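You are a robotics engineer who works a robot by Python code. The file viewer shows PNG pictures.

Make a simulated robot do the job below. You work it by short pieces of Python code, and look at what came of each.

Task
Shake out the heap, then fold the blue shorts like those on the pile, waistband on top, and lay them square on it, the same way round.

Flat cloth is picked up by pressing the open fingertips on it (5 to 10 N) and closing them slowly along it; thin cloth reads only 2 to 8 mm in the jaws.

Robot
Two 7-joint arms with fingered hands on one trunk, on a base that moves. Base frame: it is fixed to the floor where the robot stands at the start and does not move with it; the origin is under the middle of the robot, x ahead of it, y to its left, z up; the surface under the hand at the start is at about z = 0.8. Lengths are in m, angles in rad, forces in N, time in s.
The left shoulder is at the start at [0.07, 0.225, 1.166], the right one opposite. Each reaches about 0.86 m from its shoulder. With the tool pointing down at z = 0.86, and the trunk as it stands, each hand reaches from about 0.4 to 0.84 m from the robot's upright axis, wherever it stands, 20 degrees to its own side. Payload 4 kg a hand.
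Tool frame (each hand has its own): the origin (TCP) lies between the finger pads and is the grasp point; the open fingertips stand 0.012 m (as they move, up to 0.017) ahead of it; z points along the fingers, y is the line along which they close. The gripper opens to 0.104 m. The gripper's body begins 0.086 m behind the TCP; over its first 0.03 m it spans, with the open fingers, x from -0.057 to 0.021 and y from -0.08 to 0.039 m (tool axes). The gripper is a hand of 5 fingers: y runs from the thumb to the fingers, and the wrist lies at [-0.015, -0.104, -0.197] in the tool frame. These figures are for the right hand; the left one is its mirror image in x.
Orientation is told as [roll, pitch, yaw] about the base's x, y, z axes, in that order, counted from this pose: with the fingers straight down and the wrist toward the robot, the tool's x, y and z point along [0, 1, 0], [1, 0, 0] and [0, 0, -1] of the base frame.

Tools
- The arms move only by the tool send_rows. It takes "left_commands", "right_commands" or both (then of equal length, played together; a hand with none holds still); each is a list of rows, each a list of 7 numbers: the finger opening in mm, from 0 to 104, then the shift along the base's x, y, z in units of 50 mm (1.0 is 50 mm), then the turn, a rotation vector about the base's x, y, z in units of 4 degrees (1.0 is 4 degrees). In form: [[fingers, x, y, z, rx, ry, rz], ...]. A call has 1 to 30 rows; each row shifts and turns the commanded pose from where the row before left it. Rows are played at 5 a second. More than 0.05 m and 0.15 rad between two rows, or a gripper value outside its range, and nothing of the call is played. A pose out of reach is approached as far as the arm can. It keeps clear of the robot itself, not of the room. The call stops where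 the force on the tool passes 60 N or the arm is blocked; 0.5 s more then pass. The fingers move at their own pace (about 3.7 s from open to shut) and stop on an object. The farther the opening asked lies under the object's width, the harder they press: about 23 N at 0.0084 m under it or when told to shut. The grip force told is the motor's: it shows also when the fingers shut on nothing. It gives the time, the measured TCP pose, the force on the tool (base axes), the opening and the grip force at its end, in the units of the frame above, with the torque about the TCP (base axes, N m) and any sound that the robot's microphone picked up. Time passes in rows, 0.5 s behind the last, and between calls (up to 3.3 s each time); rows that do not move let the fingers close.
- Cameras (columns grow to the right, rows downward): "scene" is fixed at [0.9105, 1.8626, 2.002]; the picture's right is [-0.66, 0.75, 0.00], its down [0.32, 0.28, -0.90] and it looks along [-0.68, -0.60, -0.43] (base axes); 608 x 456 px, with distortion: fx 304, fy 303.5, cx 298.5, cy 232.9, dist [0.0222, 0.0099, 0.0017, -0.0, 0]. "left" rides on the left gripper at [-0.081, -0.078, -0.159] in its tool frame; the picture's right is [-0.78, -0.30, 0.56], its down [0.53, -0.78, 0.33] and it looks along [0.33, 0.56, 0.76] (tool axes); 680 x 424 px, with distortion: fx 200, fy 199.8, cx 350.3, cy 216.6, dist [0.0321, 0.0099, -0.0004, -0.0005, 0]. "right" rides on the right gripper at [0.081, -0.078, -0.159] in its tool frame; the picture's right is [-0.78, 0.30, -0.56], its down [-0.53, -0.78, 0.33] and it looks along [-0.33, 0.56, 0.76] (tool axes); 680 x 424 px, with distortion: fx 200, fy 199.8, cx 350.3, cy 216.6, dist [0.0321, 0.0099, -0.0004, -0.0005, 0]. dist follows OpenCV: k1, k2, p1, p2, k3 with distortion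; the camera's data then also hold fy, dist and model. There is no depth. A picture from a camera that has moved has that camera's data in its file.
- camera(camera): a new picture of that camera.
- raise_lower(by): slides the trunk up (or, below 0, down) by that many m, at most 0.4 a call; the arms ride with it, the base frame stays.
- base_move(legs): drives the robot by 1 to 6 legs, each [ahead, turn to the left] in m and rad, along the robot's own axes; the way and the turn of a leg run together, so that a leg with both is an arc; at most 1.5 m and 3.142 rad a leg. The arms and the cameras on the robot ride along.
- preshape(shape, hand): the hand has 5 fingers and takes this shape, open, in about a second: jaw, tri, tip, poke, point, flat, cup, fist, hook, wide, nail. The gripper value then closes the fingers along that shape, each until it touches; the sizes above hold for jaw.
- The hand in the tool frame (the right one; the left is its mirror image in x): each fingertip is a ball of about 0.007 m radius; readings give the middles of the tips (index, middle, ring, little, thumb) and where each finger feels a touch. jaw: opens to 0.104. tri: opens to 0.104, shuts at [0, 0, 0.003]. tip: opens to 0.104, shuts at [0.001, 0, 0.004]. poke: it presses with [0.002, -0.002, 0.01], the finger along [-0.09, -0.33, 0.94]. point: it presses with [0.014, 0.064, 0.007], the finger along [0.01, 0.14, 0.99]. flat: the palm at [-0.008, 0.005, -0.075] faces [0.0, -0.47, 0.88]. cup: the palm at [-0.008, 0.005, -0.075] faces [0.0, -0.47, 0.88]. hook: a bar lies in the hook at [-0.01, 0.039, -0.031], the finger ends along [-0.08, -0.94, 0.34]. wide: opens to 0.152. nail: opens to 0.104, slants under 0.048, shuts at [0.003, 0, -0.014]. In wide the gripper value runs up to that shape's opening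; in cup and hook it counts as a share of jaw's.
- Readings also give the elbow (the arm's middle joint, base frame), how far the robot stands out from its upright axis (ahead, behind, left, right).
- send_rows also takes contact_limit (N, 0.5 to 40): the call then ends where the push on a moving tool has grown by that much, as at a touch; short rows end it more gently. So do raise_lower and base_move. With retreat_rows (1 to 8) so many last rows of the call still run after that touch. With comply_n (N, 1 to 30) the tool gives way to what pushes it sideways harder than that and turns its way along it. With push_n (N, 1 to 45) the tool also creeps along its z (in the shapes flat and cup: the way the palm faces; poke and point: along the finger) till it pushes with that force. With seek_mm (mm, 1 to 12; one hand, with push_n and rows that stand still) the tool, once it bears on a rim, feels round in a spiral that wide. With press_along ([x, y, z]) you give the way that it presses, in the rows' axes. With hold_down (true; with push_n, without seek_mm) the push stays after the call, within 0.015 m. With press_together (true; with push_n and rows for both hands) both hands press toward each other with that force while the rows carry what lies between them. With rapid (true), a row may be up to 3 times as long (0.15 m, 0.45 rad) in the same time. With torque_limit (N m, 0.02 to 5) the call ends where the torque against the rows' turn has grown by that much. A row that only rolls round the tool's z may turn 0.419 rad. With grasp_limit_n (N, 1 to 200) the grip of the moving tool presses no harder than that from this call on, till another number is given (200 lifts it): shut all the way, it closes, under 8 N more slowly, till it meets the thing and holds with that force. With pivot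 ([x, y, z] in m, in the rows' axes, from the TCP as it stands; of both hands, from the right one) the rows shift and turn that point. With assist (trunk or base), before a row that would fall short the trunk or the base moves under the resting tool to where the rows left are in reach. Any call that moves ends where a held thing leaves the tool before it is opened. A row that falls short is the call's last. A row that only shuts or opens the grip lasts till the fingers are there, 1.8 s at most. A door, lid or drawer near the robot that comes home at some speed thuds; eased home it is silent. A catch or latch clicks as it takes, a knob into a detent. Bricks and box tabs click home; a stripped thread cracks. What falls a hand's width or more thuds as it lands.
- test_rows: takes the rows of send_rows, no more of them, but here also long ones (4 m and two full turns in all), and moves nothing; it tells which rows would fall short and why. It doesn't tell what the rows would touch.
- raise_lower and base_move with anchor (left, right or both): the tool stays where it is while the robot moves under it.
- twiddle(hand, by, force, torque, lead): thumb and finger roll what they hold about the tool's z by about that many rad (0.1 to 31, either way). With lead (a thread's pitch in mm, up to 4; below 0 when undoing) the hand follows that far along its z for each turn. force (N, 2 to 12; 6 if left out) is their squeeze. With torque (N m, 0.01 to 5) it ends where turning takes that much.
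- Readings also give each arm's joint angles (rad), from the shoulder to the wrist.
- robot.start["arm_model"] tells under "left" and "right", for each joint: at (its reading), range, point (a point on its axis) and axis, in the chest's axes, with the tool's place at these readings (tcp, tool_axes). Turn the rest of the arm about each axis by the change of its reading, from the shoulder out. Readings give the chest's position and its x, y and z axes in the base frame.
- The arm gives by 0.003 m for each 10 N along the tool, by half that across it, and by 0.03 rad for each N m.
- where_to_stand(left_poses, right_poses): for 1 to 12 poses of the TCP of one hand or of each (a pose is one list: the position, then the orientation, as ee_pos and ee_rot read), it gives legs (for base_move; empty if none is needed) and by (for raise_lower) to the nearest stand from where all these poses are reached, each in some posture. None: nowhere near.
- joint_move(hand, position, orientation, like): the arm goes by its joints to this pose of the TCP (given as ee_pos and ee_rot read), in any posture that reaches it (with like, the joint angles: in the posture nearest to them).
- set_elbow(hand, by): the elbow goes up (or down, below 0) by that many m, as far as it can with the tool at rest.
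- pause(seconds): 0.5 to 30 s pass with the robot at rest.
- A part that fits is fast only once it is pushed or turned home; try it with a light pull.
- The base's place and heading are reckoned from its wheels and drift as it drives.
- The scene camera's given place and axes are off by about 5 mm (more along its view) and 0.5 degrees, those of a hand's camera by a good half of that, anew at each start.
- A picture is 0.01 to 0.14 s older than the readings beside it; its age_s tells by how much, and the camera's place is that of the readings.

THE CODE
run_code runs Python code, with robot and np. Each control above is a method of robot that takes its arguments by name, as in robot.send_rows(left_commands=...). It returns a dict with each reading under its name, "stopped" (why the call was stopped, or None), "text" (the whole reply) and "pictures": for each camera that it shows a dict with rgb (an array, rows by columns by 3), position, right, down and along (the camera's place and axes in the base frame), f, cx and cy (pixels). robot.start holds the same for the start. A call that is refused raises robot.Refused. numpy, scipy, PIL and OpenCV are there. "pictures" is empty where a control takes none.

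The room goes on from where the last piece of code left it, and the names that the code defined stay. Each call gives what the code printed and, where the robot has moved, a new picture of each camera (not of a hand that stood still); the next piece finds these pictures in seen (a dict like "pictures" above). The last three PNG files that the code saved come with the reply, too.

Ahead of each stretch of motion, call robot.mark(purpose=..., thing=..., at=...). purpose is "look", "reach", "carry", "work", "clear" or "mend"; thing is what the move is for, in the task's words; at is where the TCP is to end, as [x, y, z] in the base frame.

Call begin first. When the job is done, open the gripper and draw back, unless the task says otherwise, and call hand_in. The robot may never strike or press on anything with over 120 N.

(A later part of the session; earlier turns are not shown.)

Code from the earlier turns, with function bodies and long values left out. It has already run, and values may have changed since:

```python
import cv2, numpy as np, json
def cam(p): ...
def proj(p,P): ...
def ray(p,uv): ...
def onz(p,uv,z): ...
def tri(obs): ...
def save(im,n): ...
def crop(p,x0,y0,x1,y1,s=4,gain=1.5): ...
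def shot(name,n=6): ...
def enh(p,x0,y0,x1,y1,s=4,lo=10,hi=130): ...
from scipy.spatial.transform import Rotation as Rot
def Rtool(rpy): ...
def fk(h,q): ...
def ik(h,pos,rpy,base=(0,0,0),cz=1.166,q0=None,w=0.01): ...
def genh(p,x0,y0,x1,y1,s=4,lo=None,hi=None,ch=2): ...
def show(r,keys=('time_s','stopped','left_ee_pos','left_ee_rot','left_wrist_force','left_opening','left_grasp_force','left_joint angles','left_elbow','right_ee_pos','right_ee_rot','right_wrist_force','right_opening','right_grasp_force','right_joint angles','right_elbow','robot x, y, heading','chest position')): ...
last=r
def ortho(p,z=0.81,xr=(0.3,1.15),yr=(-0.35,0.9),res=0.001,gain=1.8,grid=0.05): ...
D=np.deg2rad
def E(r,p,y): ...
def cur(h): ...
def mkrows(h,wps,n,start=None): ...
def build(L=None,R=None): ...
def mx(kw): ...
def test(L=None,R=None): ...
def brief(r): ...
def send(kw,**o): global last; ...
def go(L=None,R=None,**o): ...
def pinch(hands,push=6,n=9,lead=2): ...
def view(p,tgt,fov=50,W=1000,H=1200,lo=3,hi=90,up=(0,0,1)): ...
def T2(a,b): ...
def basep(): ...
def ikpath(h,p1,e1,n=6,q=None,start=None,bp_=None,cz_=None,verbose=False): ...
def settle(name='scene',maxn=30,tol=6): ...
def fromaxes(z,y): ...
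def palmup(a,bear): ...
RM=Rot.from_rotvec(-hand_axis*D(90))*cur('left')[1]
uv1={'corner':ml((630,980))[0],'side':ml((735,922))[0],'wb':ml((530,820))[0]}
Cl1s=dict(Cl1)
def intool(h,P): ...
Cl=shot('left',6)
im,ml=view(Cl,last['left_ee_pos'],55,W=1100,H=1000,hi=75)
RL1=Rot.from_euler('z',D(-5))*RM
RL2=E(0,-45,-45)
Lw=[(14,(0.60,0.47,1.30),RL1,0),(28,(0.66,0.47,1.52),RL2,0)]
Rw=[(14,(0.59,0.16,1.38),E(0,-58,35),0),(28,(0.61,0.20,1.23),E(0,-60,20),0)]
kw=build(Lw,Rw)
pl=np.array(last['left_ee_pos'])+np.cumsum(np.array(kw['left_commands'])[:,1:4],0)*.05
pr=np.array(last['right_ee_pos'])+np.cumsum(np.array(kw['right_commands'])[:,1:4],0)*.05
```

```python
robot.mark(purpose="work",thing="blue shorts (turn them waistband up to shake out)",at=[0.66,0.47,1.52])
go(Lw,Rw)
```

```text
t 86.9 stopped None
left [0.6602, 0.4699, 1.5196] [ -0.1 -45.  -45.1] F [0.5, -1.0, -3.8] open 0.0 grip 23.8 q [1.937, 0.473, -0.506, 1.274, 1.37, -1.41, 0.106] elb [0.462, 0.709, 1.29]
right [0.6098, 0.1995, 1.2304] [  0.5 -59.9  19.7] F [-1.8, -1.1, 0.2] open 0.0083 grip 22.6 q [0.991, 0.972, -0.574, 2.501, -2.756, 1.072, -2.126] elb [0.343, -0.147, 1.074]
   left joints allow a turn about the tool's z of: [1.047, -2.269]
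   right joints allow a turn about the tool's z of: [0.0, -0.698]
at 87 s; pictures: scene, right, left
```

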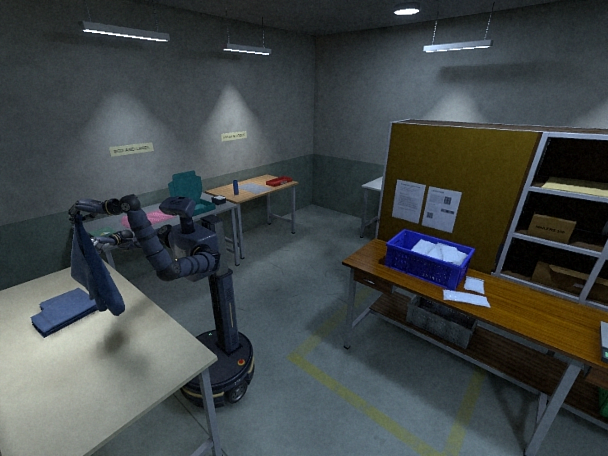

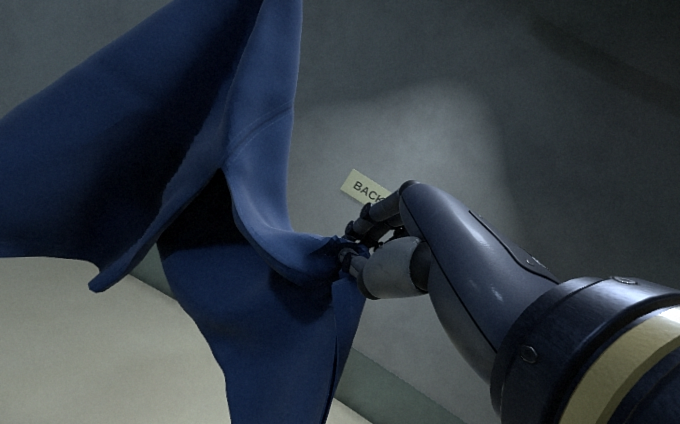

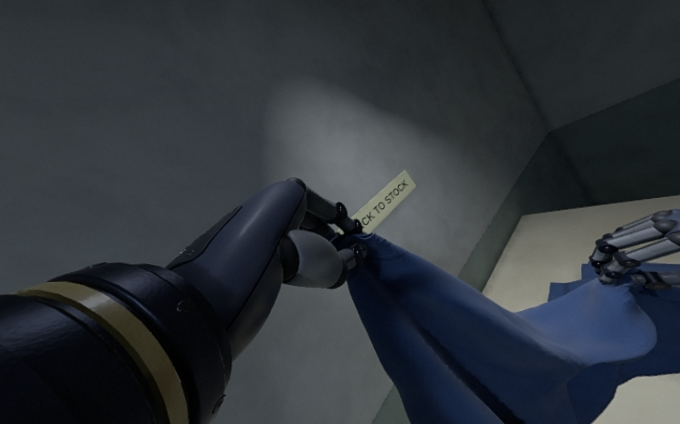

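```python
print(last['left_fingertips'])
Cl=shot('left',8);Cs=shot('scene',6)
save(enh(Cl,270,170,470,330,6,3,70),'a')
im,ms=view(Cs,(0.64,0.4,1.25),26,hi=100);save(im,'b')
```

```text
[[-0.01, 0.0119, 0.0036], [0.0096, 0.0024, 0.0024], [0.0275, 0.0009, 0.0003], [0.0418, 0.0028, -0.0116], [-0.0055, -0.0014, 0.001]]
at 93 s; pictures: a.png, b.png
```

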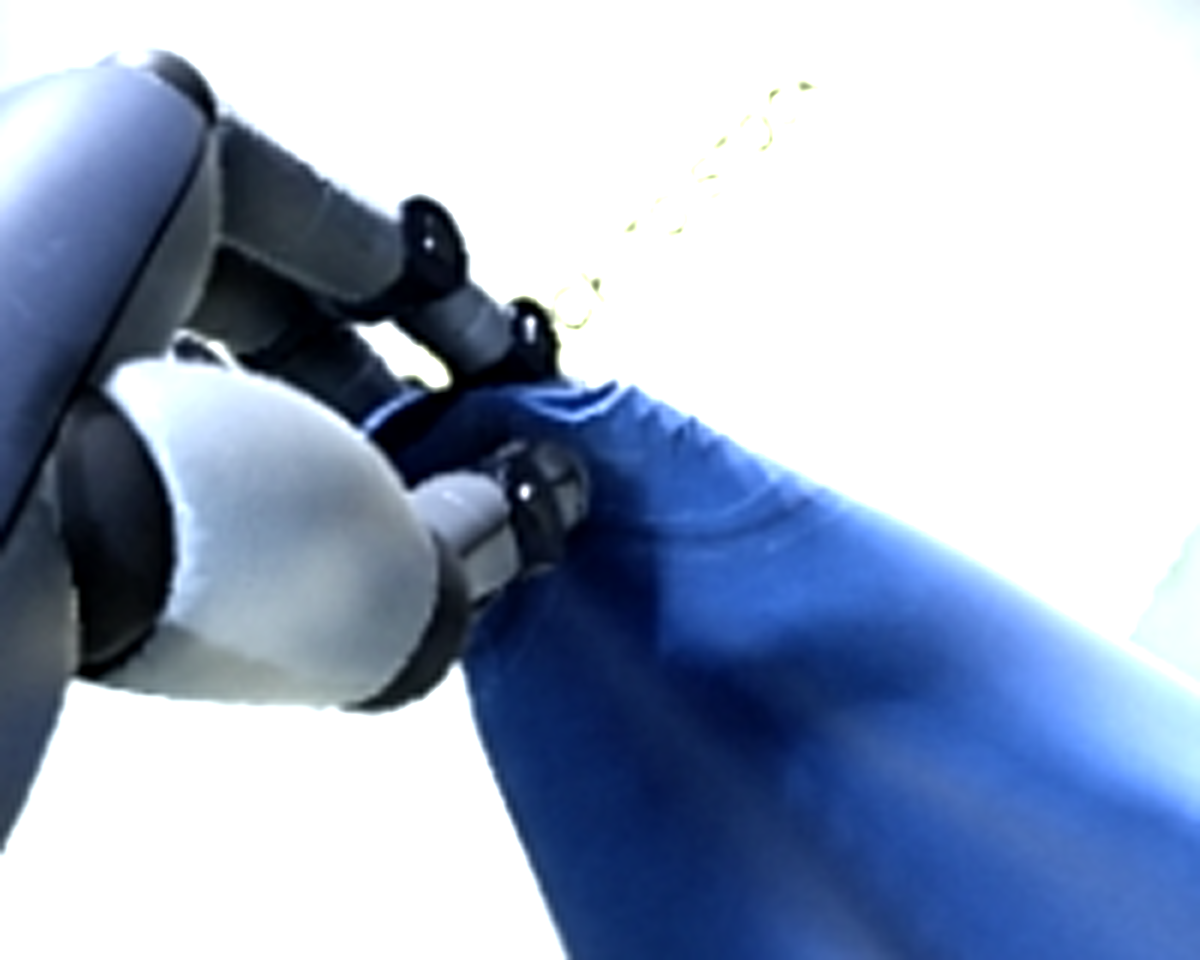

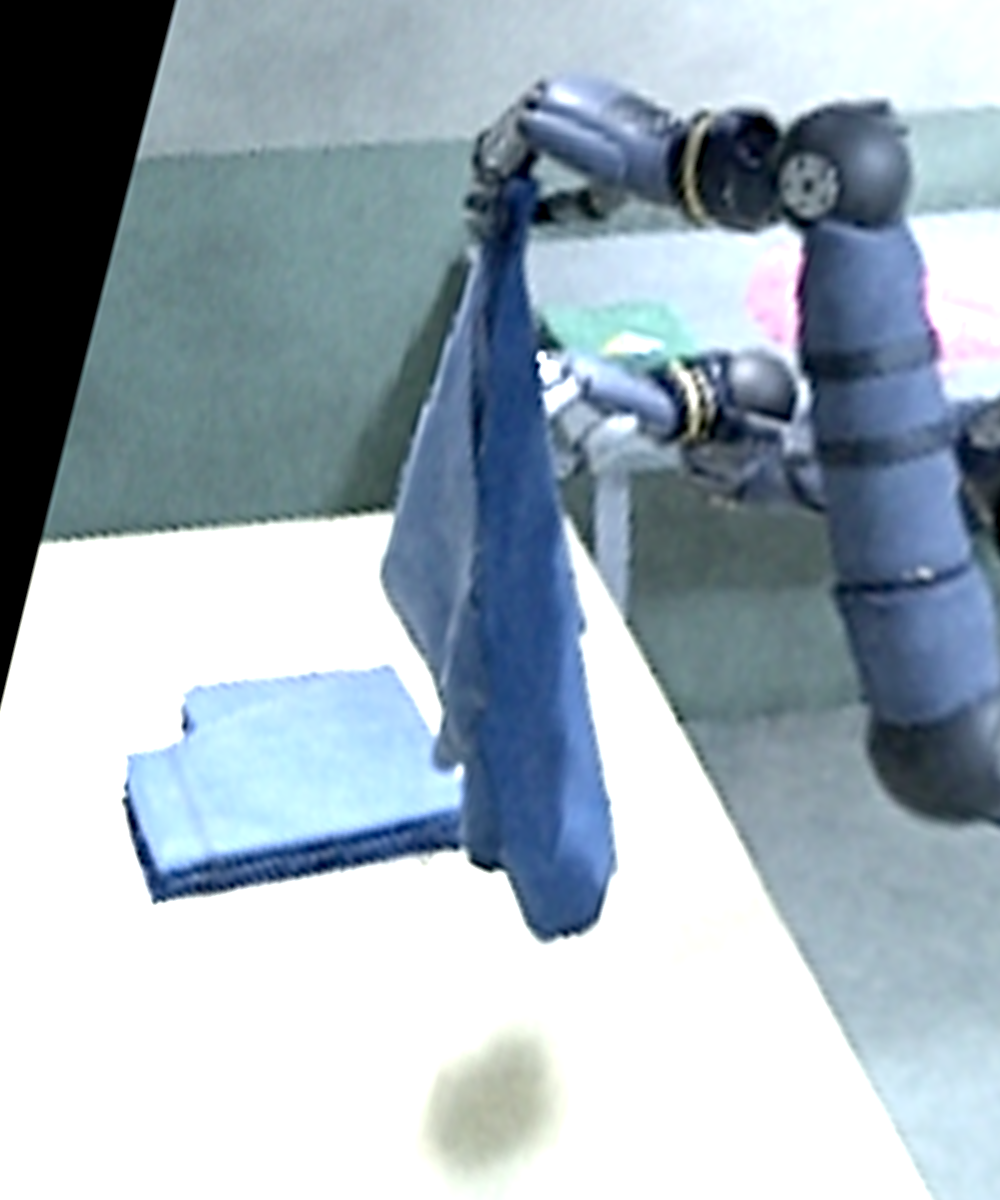

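```python
Rw=[(4,(0.615,0.20,1.21),E(0,-50,18),35),(10,(0.62,0.15,1.19),E(0,-35,18),62)]
test(None,Rw)
robot.mark(purpose="clear",thing="hem of the blue shorts",at=[0.62,0.15,1.19])
go(None,Rw)
print(settle('right',25))
Cl=shot('left',4);Cs=shot('scene',8);Cr=shot('right',10)
im,mr=view(Cr,(0.66,0.45,1.2),70,hi=75);save(im,'a')
im,ms=view(Cs,(0.66,0.45,1.22),26,hi=100);save(im,'b')
```

```text
{'right_commands': (np.float64(0.011), np.float64(0.044))}
every row is in reach
right fingertips at the last pose, as now bent (base frame): [[0.63, 0.16, 1.194], [0.635, 0.142, 1.194], [0.634, 0.127, 1.193], [0.634, 0.111, 1.205], [0.619, 0.152, 1.191]]
t 95.4 stopped None
left [0.6607, 0.4698, 1.5193] [ -0.3 -45.  -45. ] F [0.9, -0.6, -2.9] open 0.0 grip 22.6 q [1.936, 0.473, -0.506, 1.276, 1.37, -1.408, 0.108] elb [0.462, 0.709, 1.29]
right [0.6202, 0.1503, 1.189] [ -0.4 -35.3  18.4] F [-1.3, -0.2, -1.2] open 0.0624 grip 0.1 q [1.18, 1.065, -0.609, 2.33, -2.194, 1.25, -2.356] elb [0.334, -0.164, 1.118]
   right joints allow a turn about the tool's z of: [5.585, -0.349]
24
at 111 s; pictures: scene, right, a.png, b.png
```

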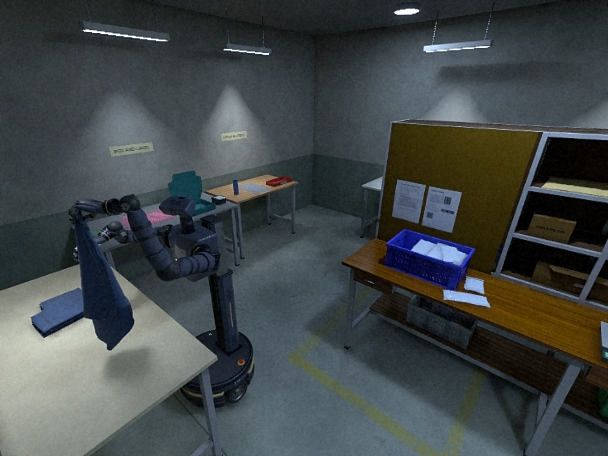

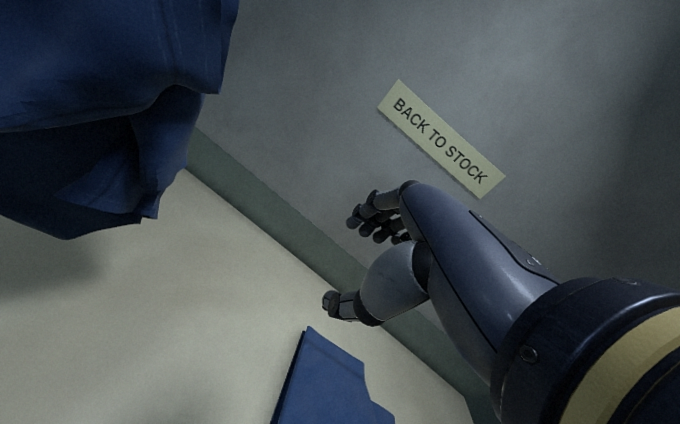

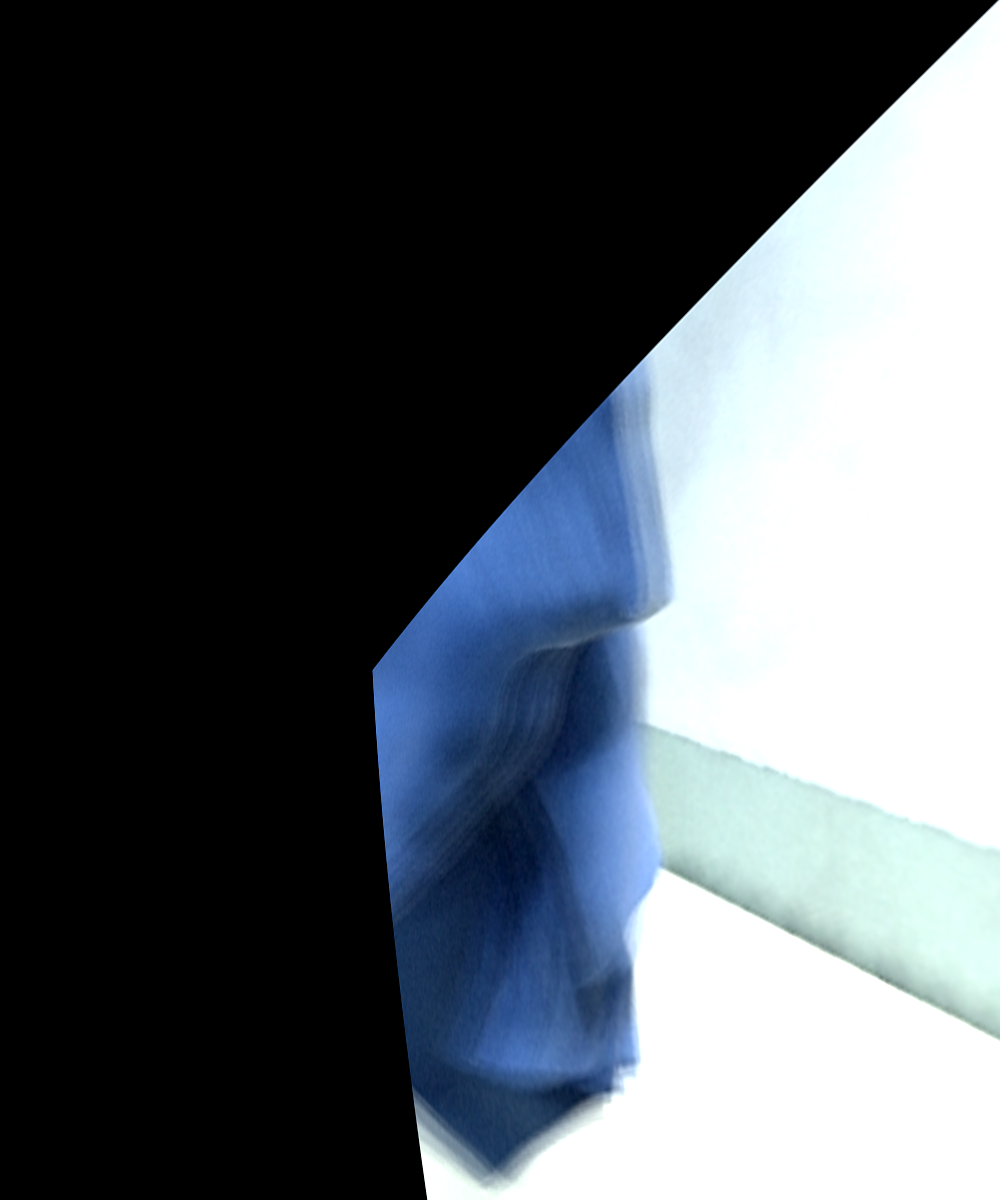

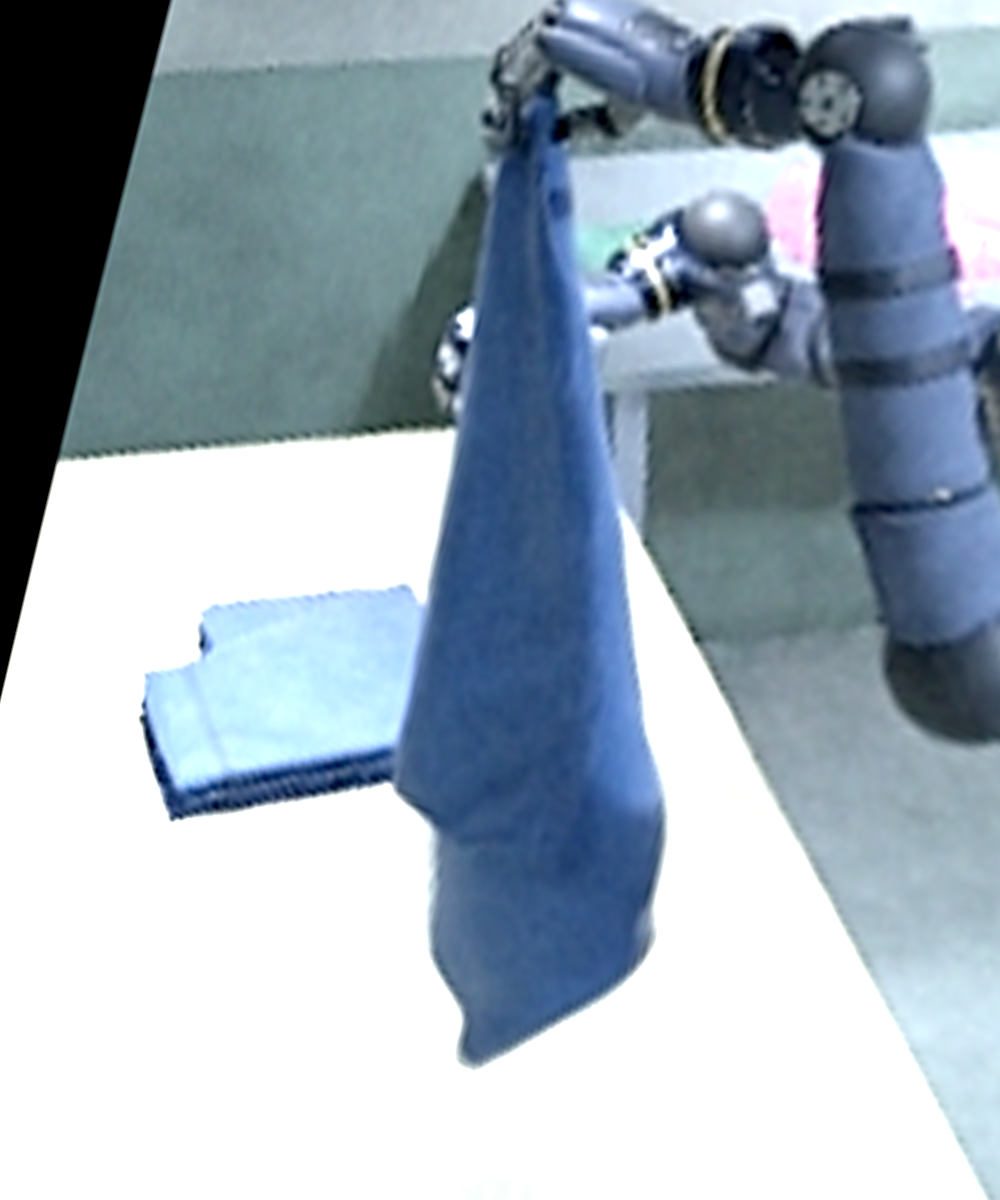

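```python
Cr=shot('right',3);Cl=shot('left',3)
im,mr=view(Cr,(0.68,0.38,1.17),45,hi=75);save(im,'a')
save(enh(Cl,280,190,620,424,4,3,80),'b')
print(Cr['sd'],Cr['position'],Cl['position'])
```

```text
4.955903053283691 [0.4465 0.1793 1.2738] [0.4845 0.5317 1.5766]
at 114 s; pictures: a.png, b.png
```

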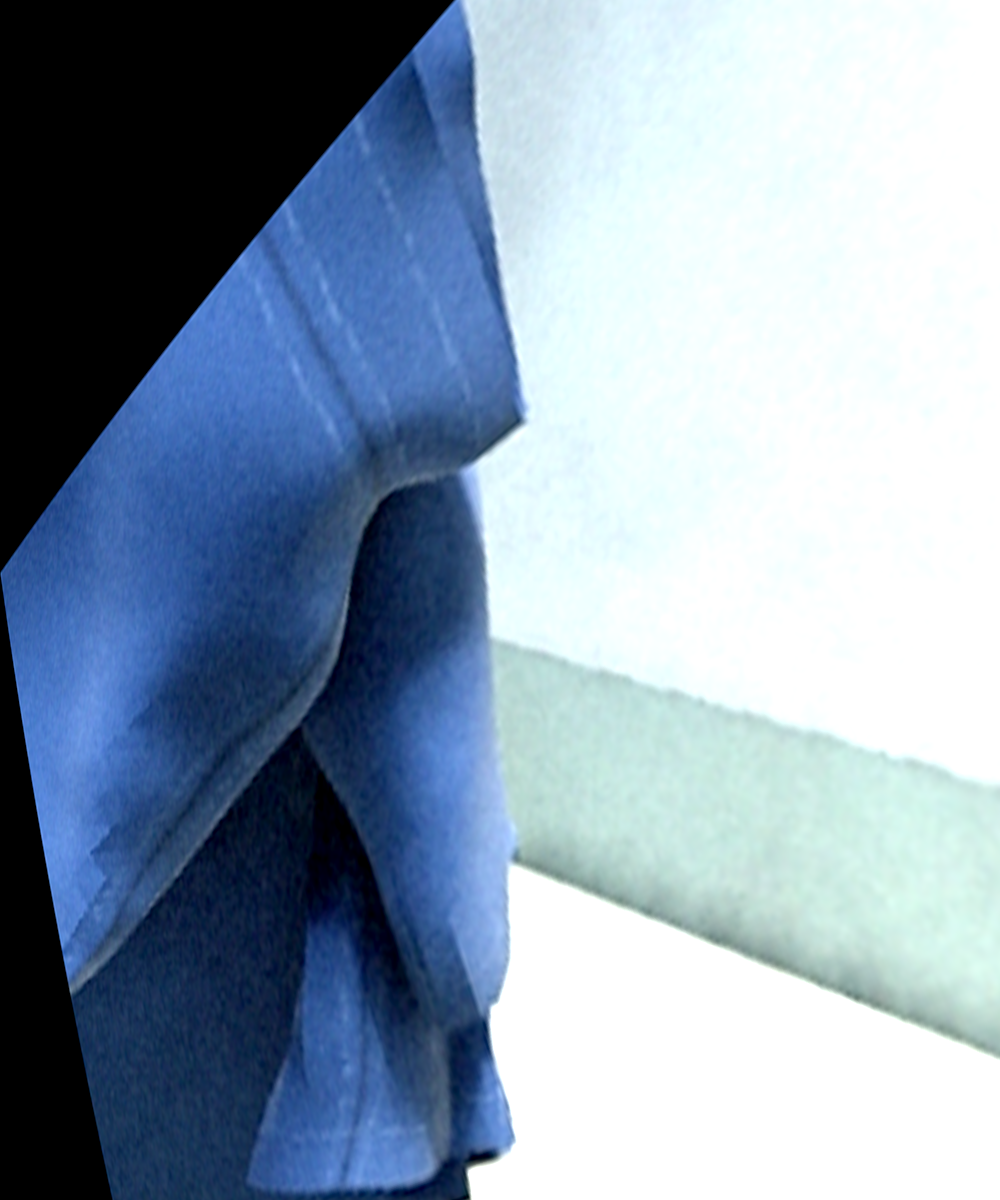

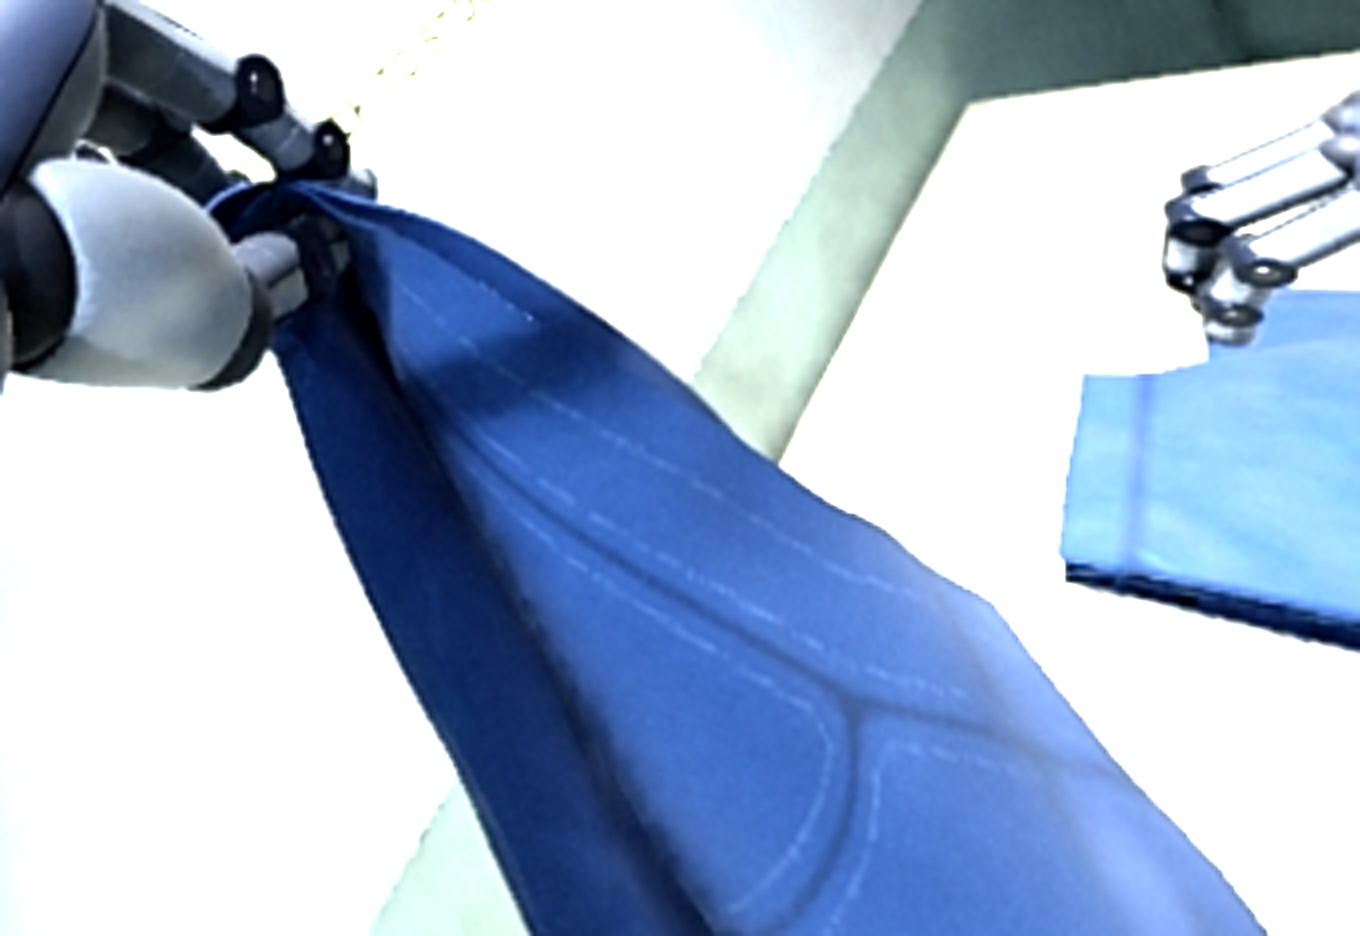

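```python
im=enh(Cl,380,260,680,424,4,3,90).copy()
for uv,col in [((522,418),(255,0,0)),((365,445),(0,255,0)),((270,235),(255,255,0))]:
    c,v=ray(Cr,mr(uv));v=v[0]
    for d in np.arange(0.16,0.40,0.02):
        X=c+v*d;p=proj(Cl,X)[0]
        if col==(255,0,0): print(round(d,2),X,round(np.linalg.norm(X-last['left_ee_pos']),3),p)
        q=((p-[380,260]+0.5)*4).astype(int);cv2.circle(im,tuple(int(t) for t in q),3,col,-1);cv2.putText(im,'%.2f'%d,(int(q[0])+4,int(q[1])),0,0.4,col,1)
save(im,'a')
_,va=ray(Cr,mr((490,340)));_,vb=ray(Cr,mr((345,385)));print('band angle',np.arccos(va[0]@vb[0]))
```

```text
0.16 [0.567  0.2797 1.242 ] 0.349 [682.9272 339.5304]
0.18 [0.582  0.2922 1.238 ] 0.342 [653.5001 345.0945]
0.2 [0.5971 0.3048 1.2341] 0.336 [627.5961 350.3528]
0.22 [0.6122 0.3173 1.2301] 0.331 [604.5131 355.3423]
0.24 [0.6272 0.3299 1.2261] 0.327 [583.729  360.0903]
0.26 [0.6423 0.3424 1.2221] 0.324 [564.8491 364.6177]
0.28 [0.6573 0.3549 1.2182] 0.322 [547.5695 368.9417]
0.3 [0.6724 0.3675 1.2142] 0.322 [531.6529 373.077 ]
0.32 [0.6875 0.38   1.2102] 0.323 [516.9109 377.0364]
0.34 [0.7025 0.3926 1.2062] 0.325 [503.1918 380.8315]
0.36 [0.7176 0.4051 1.2023] 0.329 [490.3718 384.4728]
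0.38 [0.7326 0.4177 1.1983] 0.333 [478.3487 387.97  ]
band angle 0.10316563033154434
at 114 s; pictures: a.png
```

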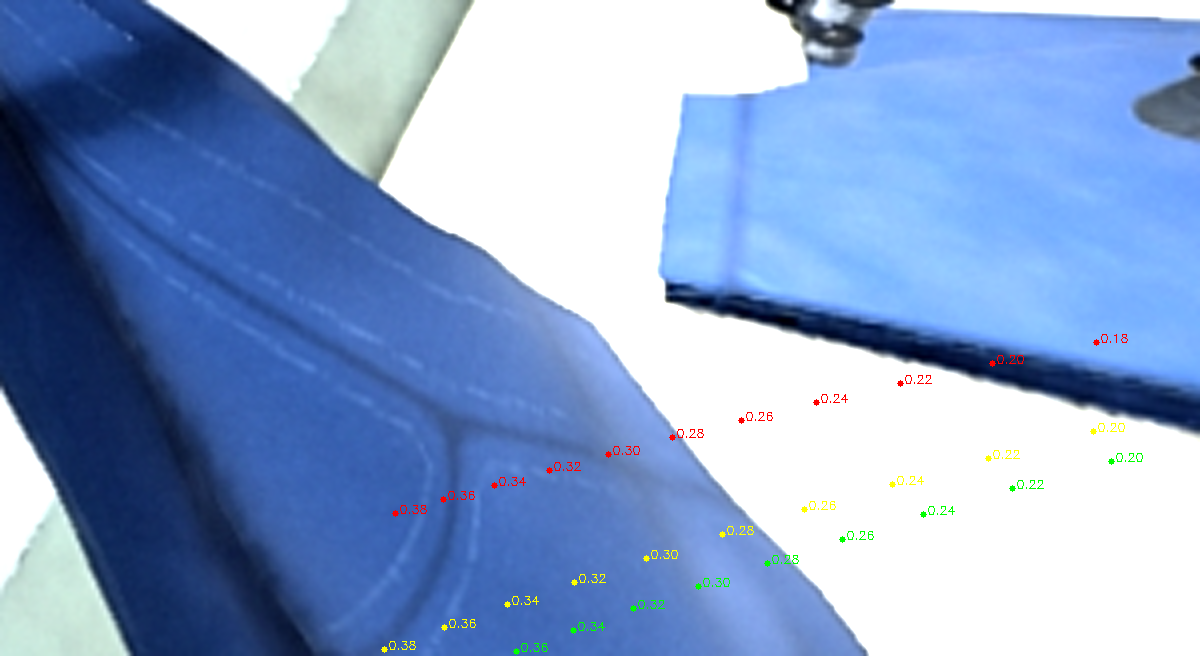

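```python
def shake_pose(b,el=0,h='right'):
    z=np.array([np.cos(D(b))*np.cos(D(el)),np.sin(D(b))*np.cos(D(el)),np.sin(D(el))]);y=np.array([np.sin(D(b)),-np.cos(D(b)),0])*(1 if h=='right' else -1)
    return fromaxes(z,y)
RH=shake_pose(98,5)
print((RH*cur('right')[1].inv()).magnitude())
Rw=[(14,(0.70,0.26,1.21),RH,62)]
test(None,Rw);print(ikpath('right',(0.70,0.26,1.21),RH))
Cr1=Cr;uvr={'corner':mr((522,418))[0],'line':mr((368,452))[0],'edge':mr((470,200))[0],'seam':mr((270,235))[0]}
```

```text
1.702599724408907
{'right_commands': (np.float64(0.013), np.float64(0.122))}
every row is in reach
right fingertips at the last pose, as now bent (base frame): [[0.737, 0.269, 1.217], [0.737, 0.27, 1.2], [0.737, 0.268, 1.184], [0.74, 0.258, 1.168], [0.661, 0.258, 1.211]]
(array([ 0.8395,  0.5715, -0.3806,  1.7056, -1.3917,  0.7969, -2.1423]), np.float64(1.3250168328439816e-06), array([ 0.3972, -0.0526,  0.993 ]))
at 114 s; pictures: scene
```

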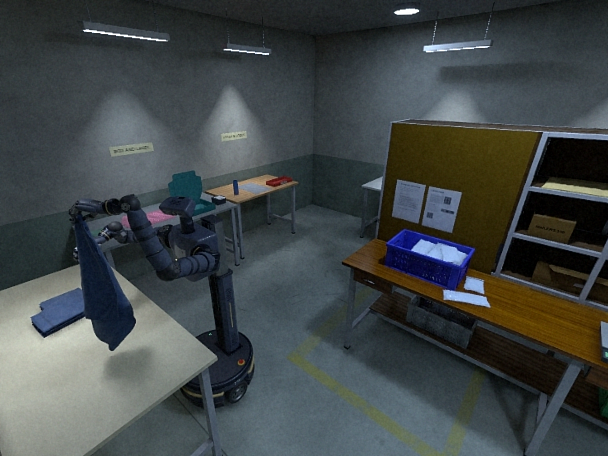

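```python
Cr1=shot('right',4)
im,mr1=view(Cr1,(0.68,0.38,1.19),36,W=900,H=900,hi=75);save(im,'a')
robot.mark(purpose="reach",thing="other waistband corner of the blue shorts",at=[0.70,0.26,1.21])
go(None,Rw)
Cr=shot('right',5)
im,mr=view(Cr,(0.68,0.38,1.20),55,W=1000,H=1000,hi=75);save(im,'b')
```

```text
t 117.7 stopped None
left [0.6603, 0.4695, 1.5195] [ -0.3 -45.  -45. ] F [0.1, -1.1, -2.3] open 0.0 grip 23.1 q [1.936, 0.473, -0.506, 1.274, 1.37, -1.408, 0.108] elb [0.462, 0.709, 1.29]
right [0.7, 0.2595, 1.2106] [95.1  0.2  8.1] F [-2.4, -7.2, 0.8] open 0.0627 grip 0.1 q [0.857, 0.588, -0.414, 1.7, -1.365, 0.777, -2.149] elb [0.396, -0.058, 0.998]
   right joints allow a turn about the tool's z of: [2.269, -0.524]
at 118 s; pictures: scene, right, a.png, b.png
```

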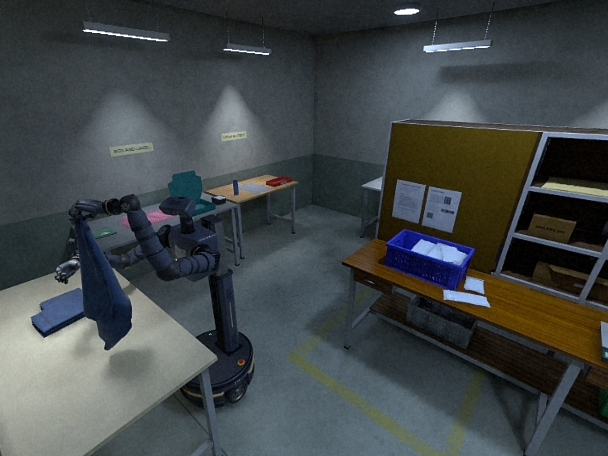

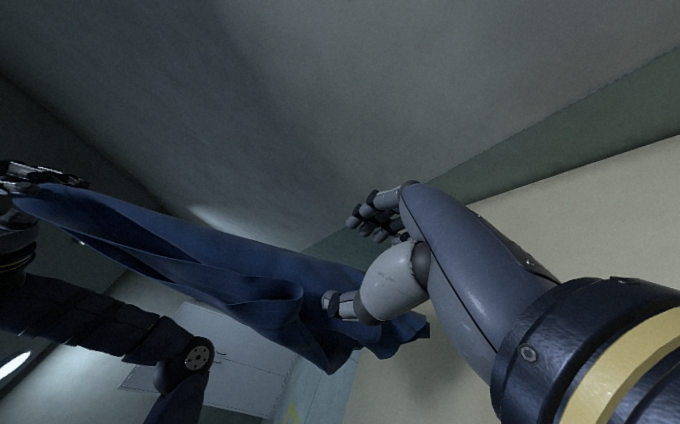

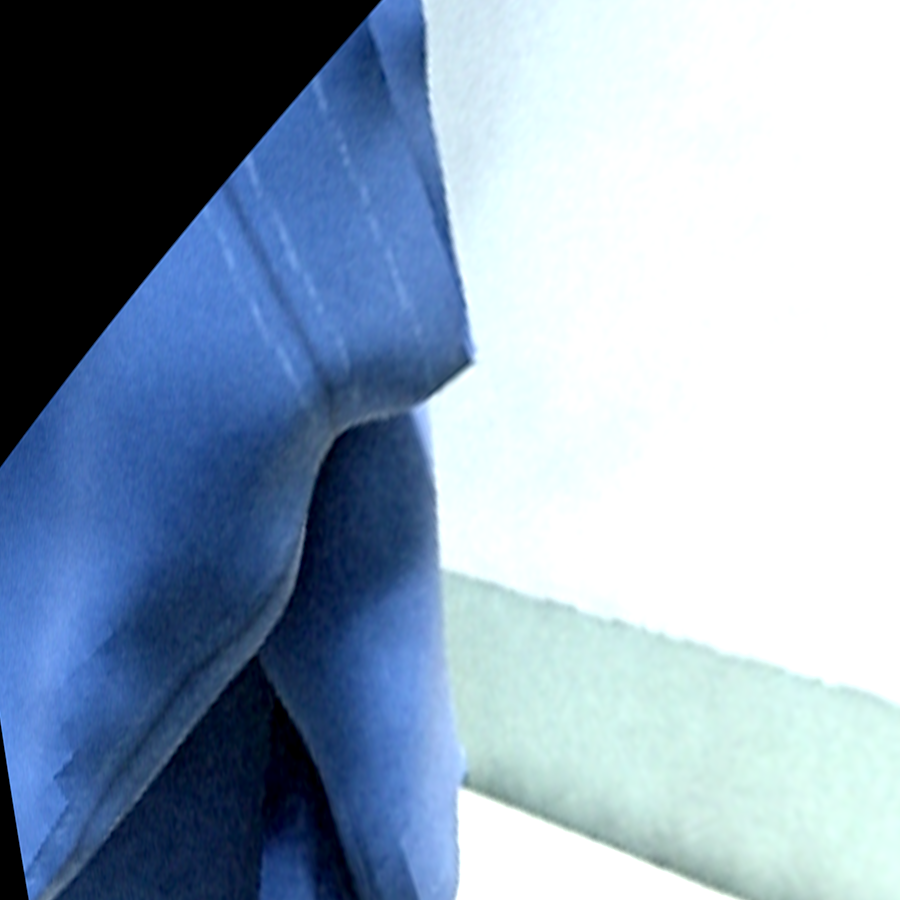

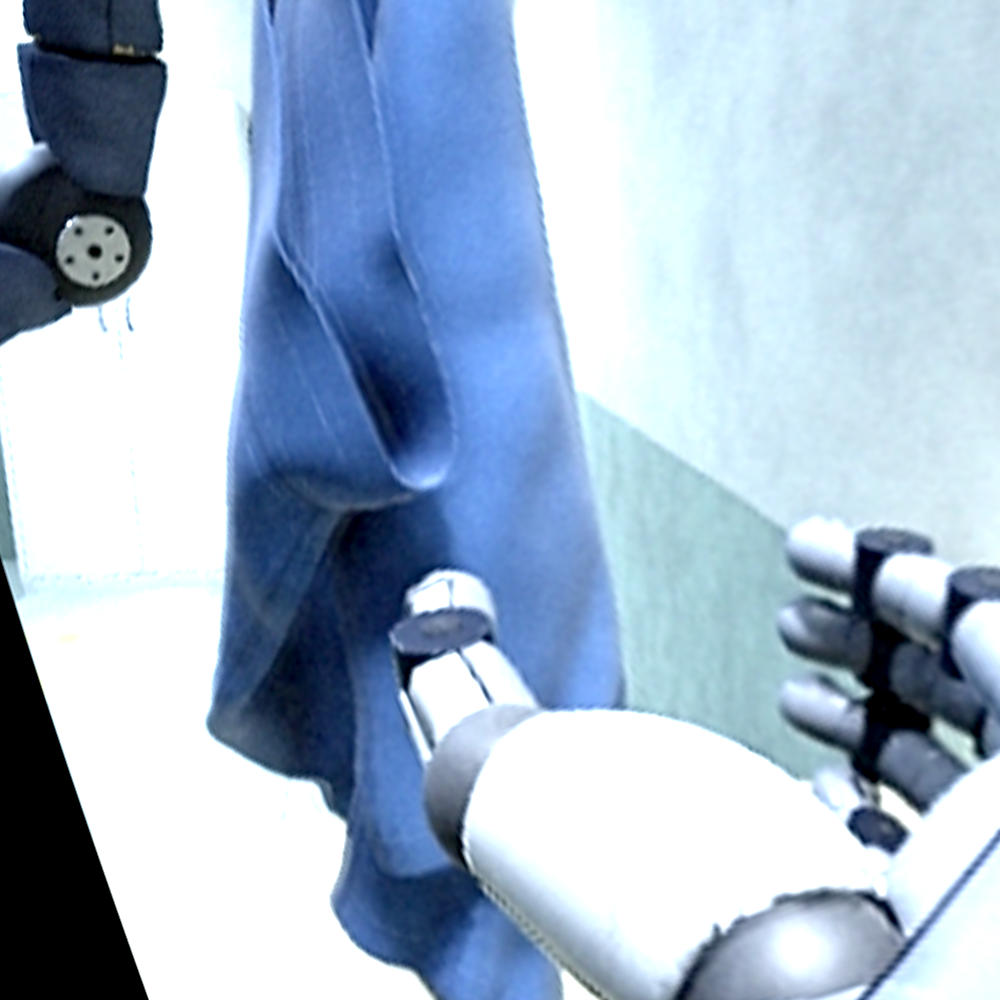

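```python
for n,a,b in [('corner',(472,360),(418,488)),('cornerF',(470,348),(395,473)),('line',(330,395),(283,475)),('side',(340,428),(340,513)),('edgeF',(372,25),(280,245)),('edgeB',(425,30),(397,240)),('edgeF2',(440,215),(362,385))]:
    print(n,tri([(Cr1,mr1(a)[0]),(Cr,mr(b)[0])]))
```

```text
corner (array([0.6533, 0.3506, 1.2156]), [np.float64(0.0035641237036074603), np.float64(0.0035641237036072144)])
cornerF (array([0.6469, 0.346 , 1.2203]), [np.float64(0.0027560475488574666), np.float64(0.0027560475488572454)])
line (array([0.6156, 0.3527, 1.2173]), [np.float64(0.0010413394772732052), np.float64(0.001041339477273035)])
side (array([0.6304, 0.365 , 1.2044]), [np.float64(0.0029237898596413915), np.float64(0.002923789859640673)])
edgeF (array([0.619 , 0.3444, 1.28  ]), [np.float64(0.0014350031054916638), np.float64(0.001435003105491125)])
edgeB (array([0.6491, 0.3596, 1.2808]), [np.float64(0.000796803603222058), np.float64(0.000796803603222057)])
edgeF2 (array([0.6386, 0.3464, 1.2455]), [np.float64(0.0034113920818517694), np.float64(0.0034113920818520742)])
at 118 s; pictures: none, as the robot has not moved
```

```python
RH=shake_pose(138,12)
Rw=[(7,(0.682,0.322,1.218),RH,60),(12,(0.629,0.361,1.233),RH,58)]
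test(None,Rw);print(ikpath('right',(0.629,0.361,1.233),RH))
robot.mark(purpose="reach",thing="other waistband corner of the blue shorts",at=[0.629,0.361,1.233])
go(None,Rw)
Cr2=shot('right',5)
im,mr2=view(Cr2,last['right_ee_pos'],55,W=1000,H=1000,hi=75);save(im,'a')
```

```text
{'right_commands': (np.float64(0.016), np.float64(0.101))}
every row is in reach
right fingertips at the last pose, as now bent (base frame): [[0.652, 0.392, 1.24], [0.65, 0.394, 1.223], [0.65, 0.394, 1.207], [0.658, 0.389, 1.19], [0.601, 0.335, 1.234]]
(array([ 1.0083,  0.2272, -0.4523,  1.3569, -0.9631,  1.2538, -2.4126]), np.float64(1.4980665608077602e-06), array([0.4599, 0.0526, 1.01  ]))
t 121.2 stopped None
left [0.6605, 0.47, 1.5193] [ -0.3 -45.  -45. ] F [0.9, -0.8, -3.1] open 0.0 grip 22.9 q [1.936, 0.473, -0.506, 1.274, 1.37, -1.408, 0.108] elb [0.462, 0.709, 1.29]
right [0.6293, 0.3616, 1.2332] [101.9   0.2  47.9] F [-1.0, -7.2, 1.7] open 0.0591 grip 0.1 q [1.014, 0.225, -0.459, 1.354, -0.962, 1.251, -2.412] elb [0.459, 0.052, 1.011]
   right joints allow a turn about the tool's z of: [1.396, -0.698]
at 122 s; pictures: scene, right, a.png
```

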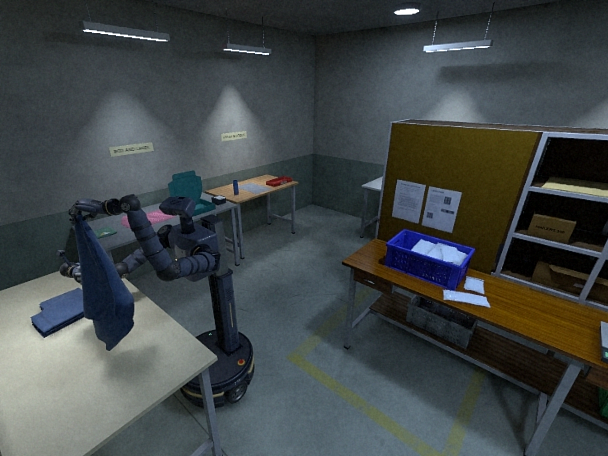

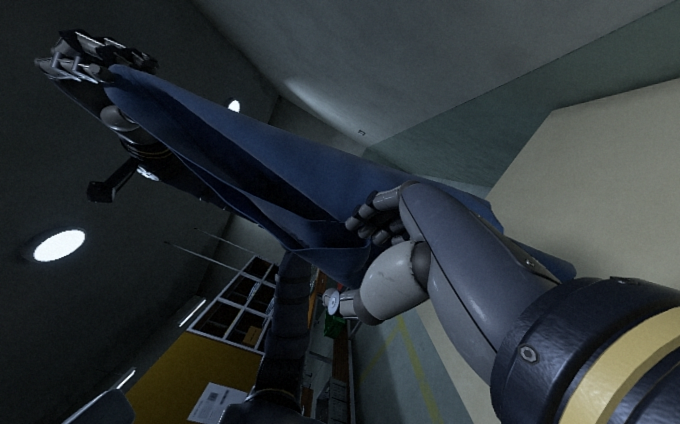

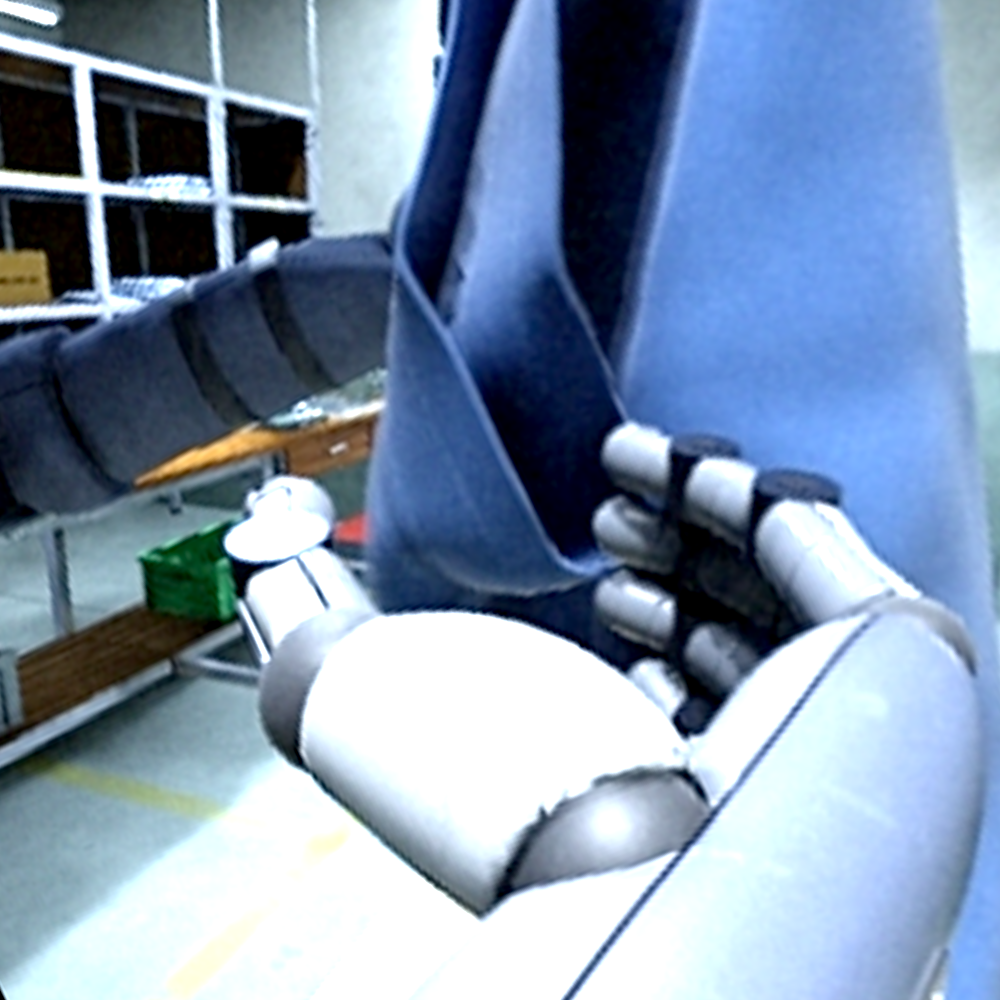

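```python
def toview(p,tgt,P,fov,W,H):
    c=np.array(p['position']);a=np.array(tgt)-c;a/=np.linalg.norm(a);r=np.cross(a,(0,0,1));r/=np.linalg.norm(r);d=np.cross(a,r);f=H/2/np.tan(D(fov/2))
    q=np.array(P)-c;return np.c_[W/2+f*(q@r)/(q@a),H/2+f*(q@d)/(q@a)]
Cr2=shot('right',6)
im,mr2=view(Cr2,last['right_ee_pos'],45,W=1000,H=1000,hi=70);im=im.copy()
PP=np.array([[0.6533,0.3506,1.2156],[0.6469,0.346,1.2203],[0.6156,0.3527,1.2173],[0.6304,0.365,1.2044],[0.619,0.3444,1.28],[0.6491,0.3596,1.2808],[0.6386,0.3464,1.2455]])
for q in toview(Cr2,last['right_ee_pos'],PP,45,1000,1000): cv2.circle(im,(int(q[0]),int(q[1])),5,(255,0,0),-1)
save(im,'a')
print([intool('right',p) for p in PP])
Cl=shot('left',4);save(enh(Cl,380,260,680,424,4,3,90),'b')
```

```text
[array([-0.012 ,  0.008 , -0.0283]), array([-0.0078,  0.0003, -0.0257]), array([-0.0165, -0.0157,  0.0008]), array([-0.0285,  0.0034, -0.0045]), array([ 0.0465, -0.0199,  0.0058]), array([ 0.0499,  0.0116, -0.0059]), array([ 0.0155, -0.0051, -0.0142])]
at 122 s; pictures: a.png, b.png
```

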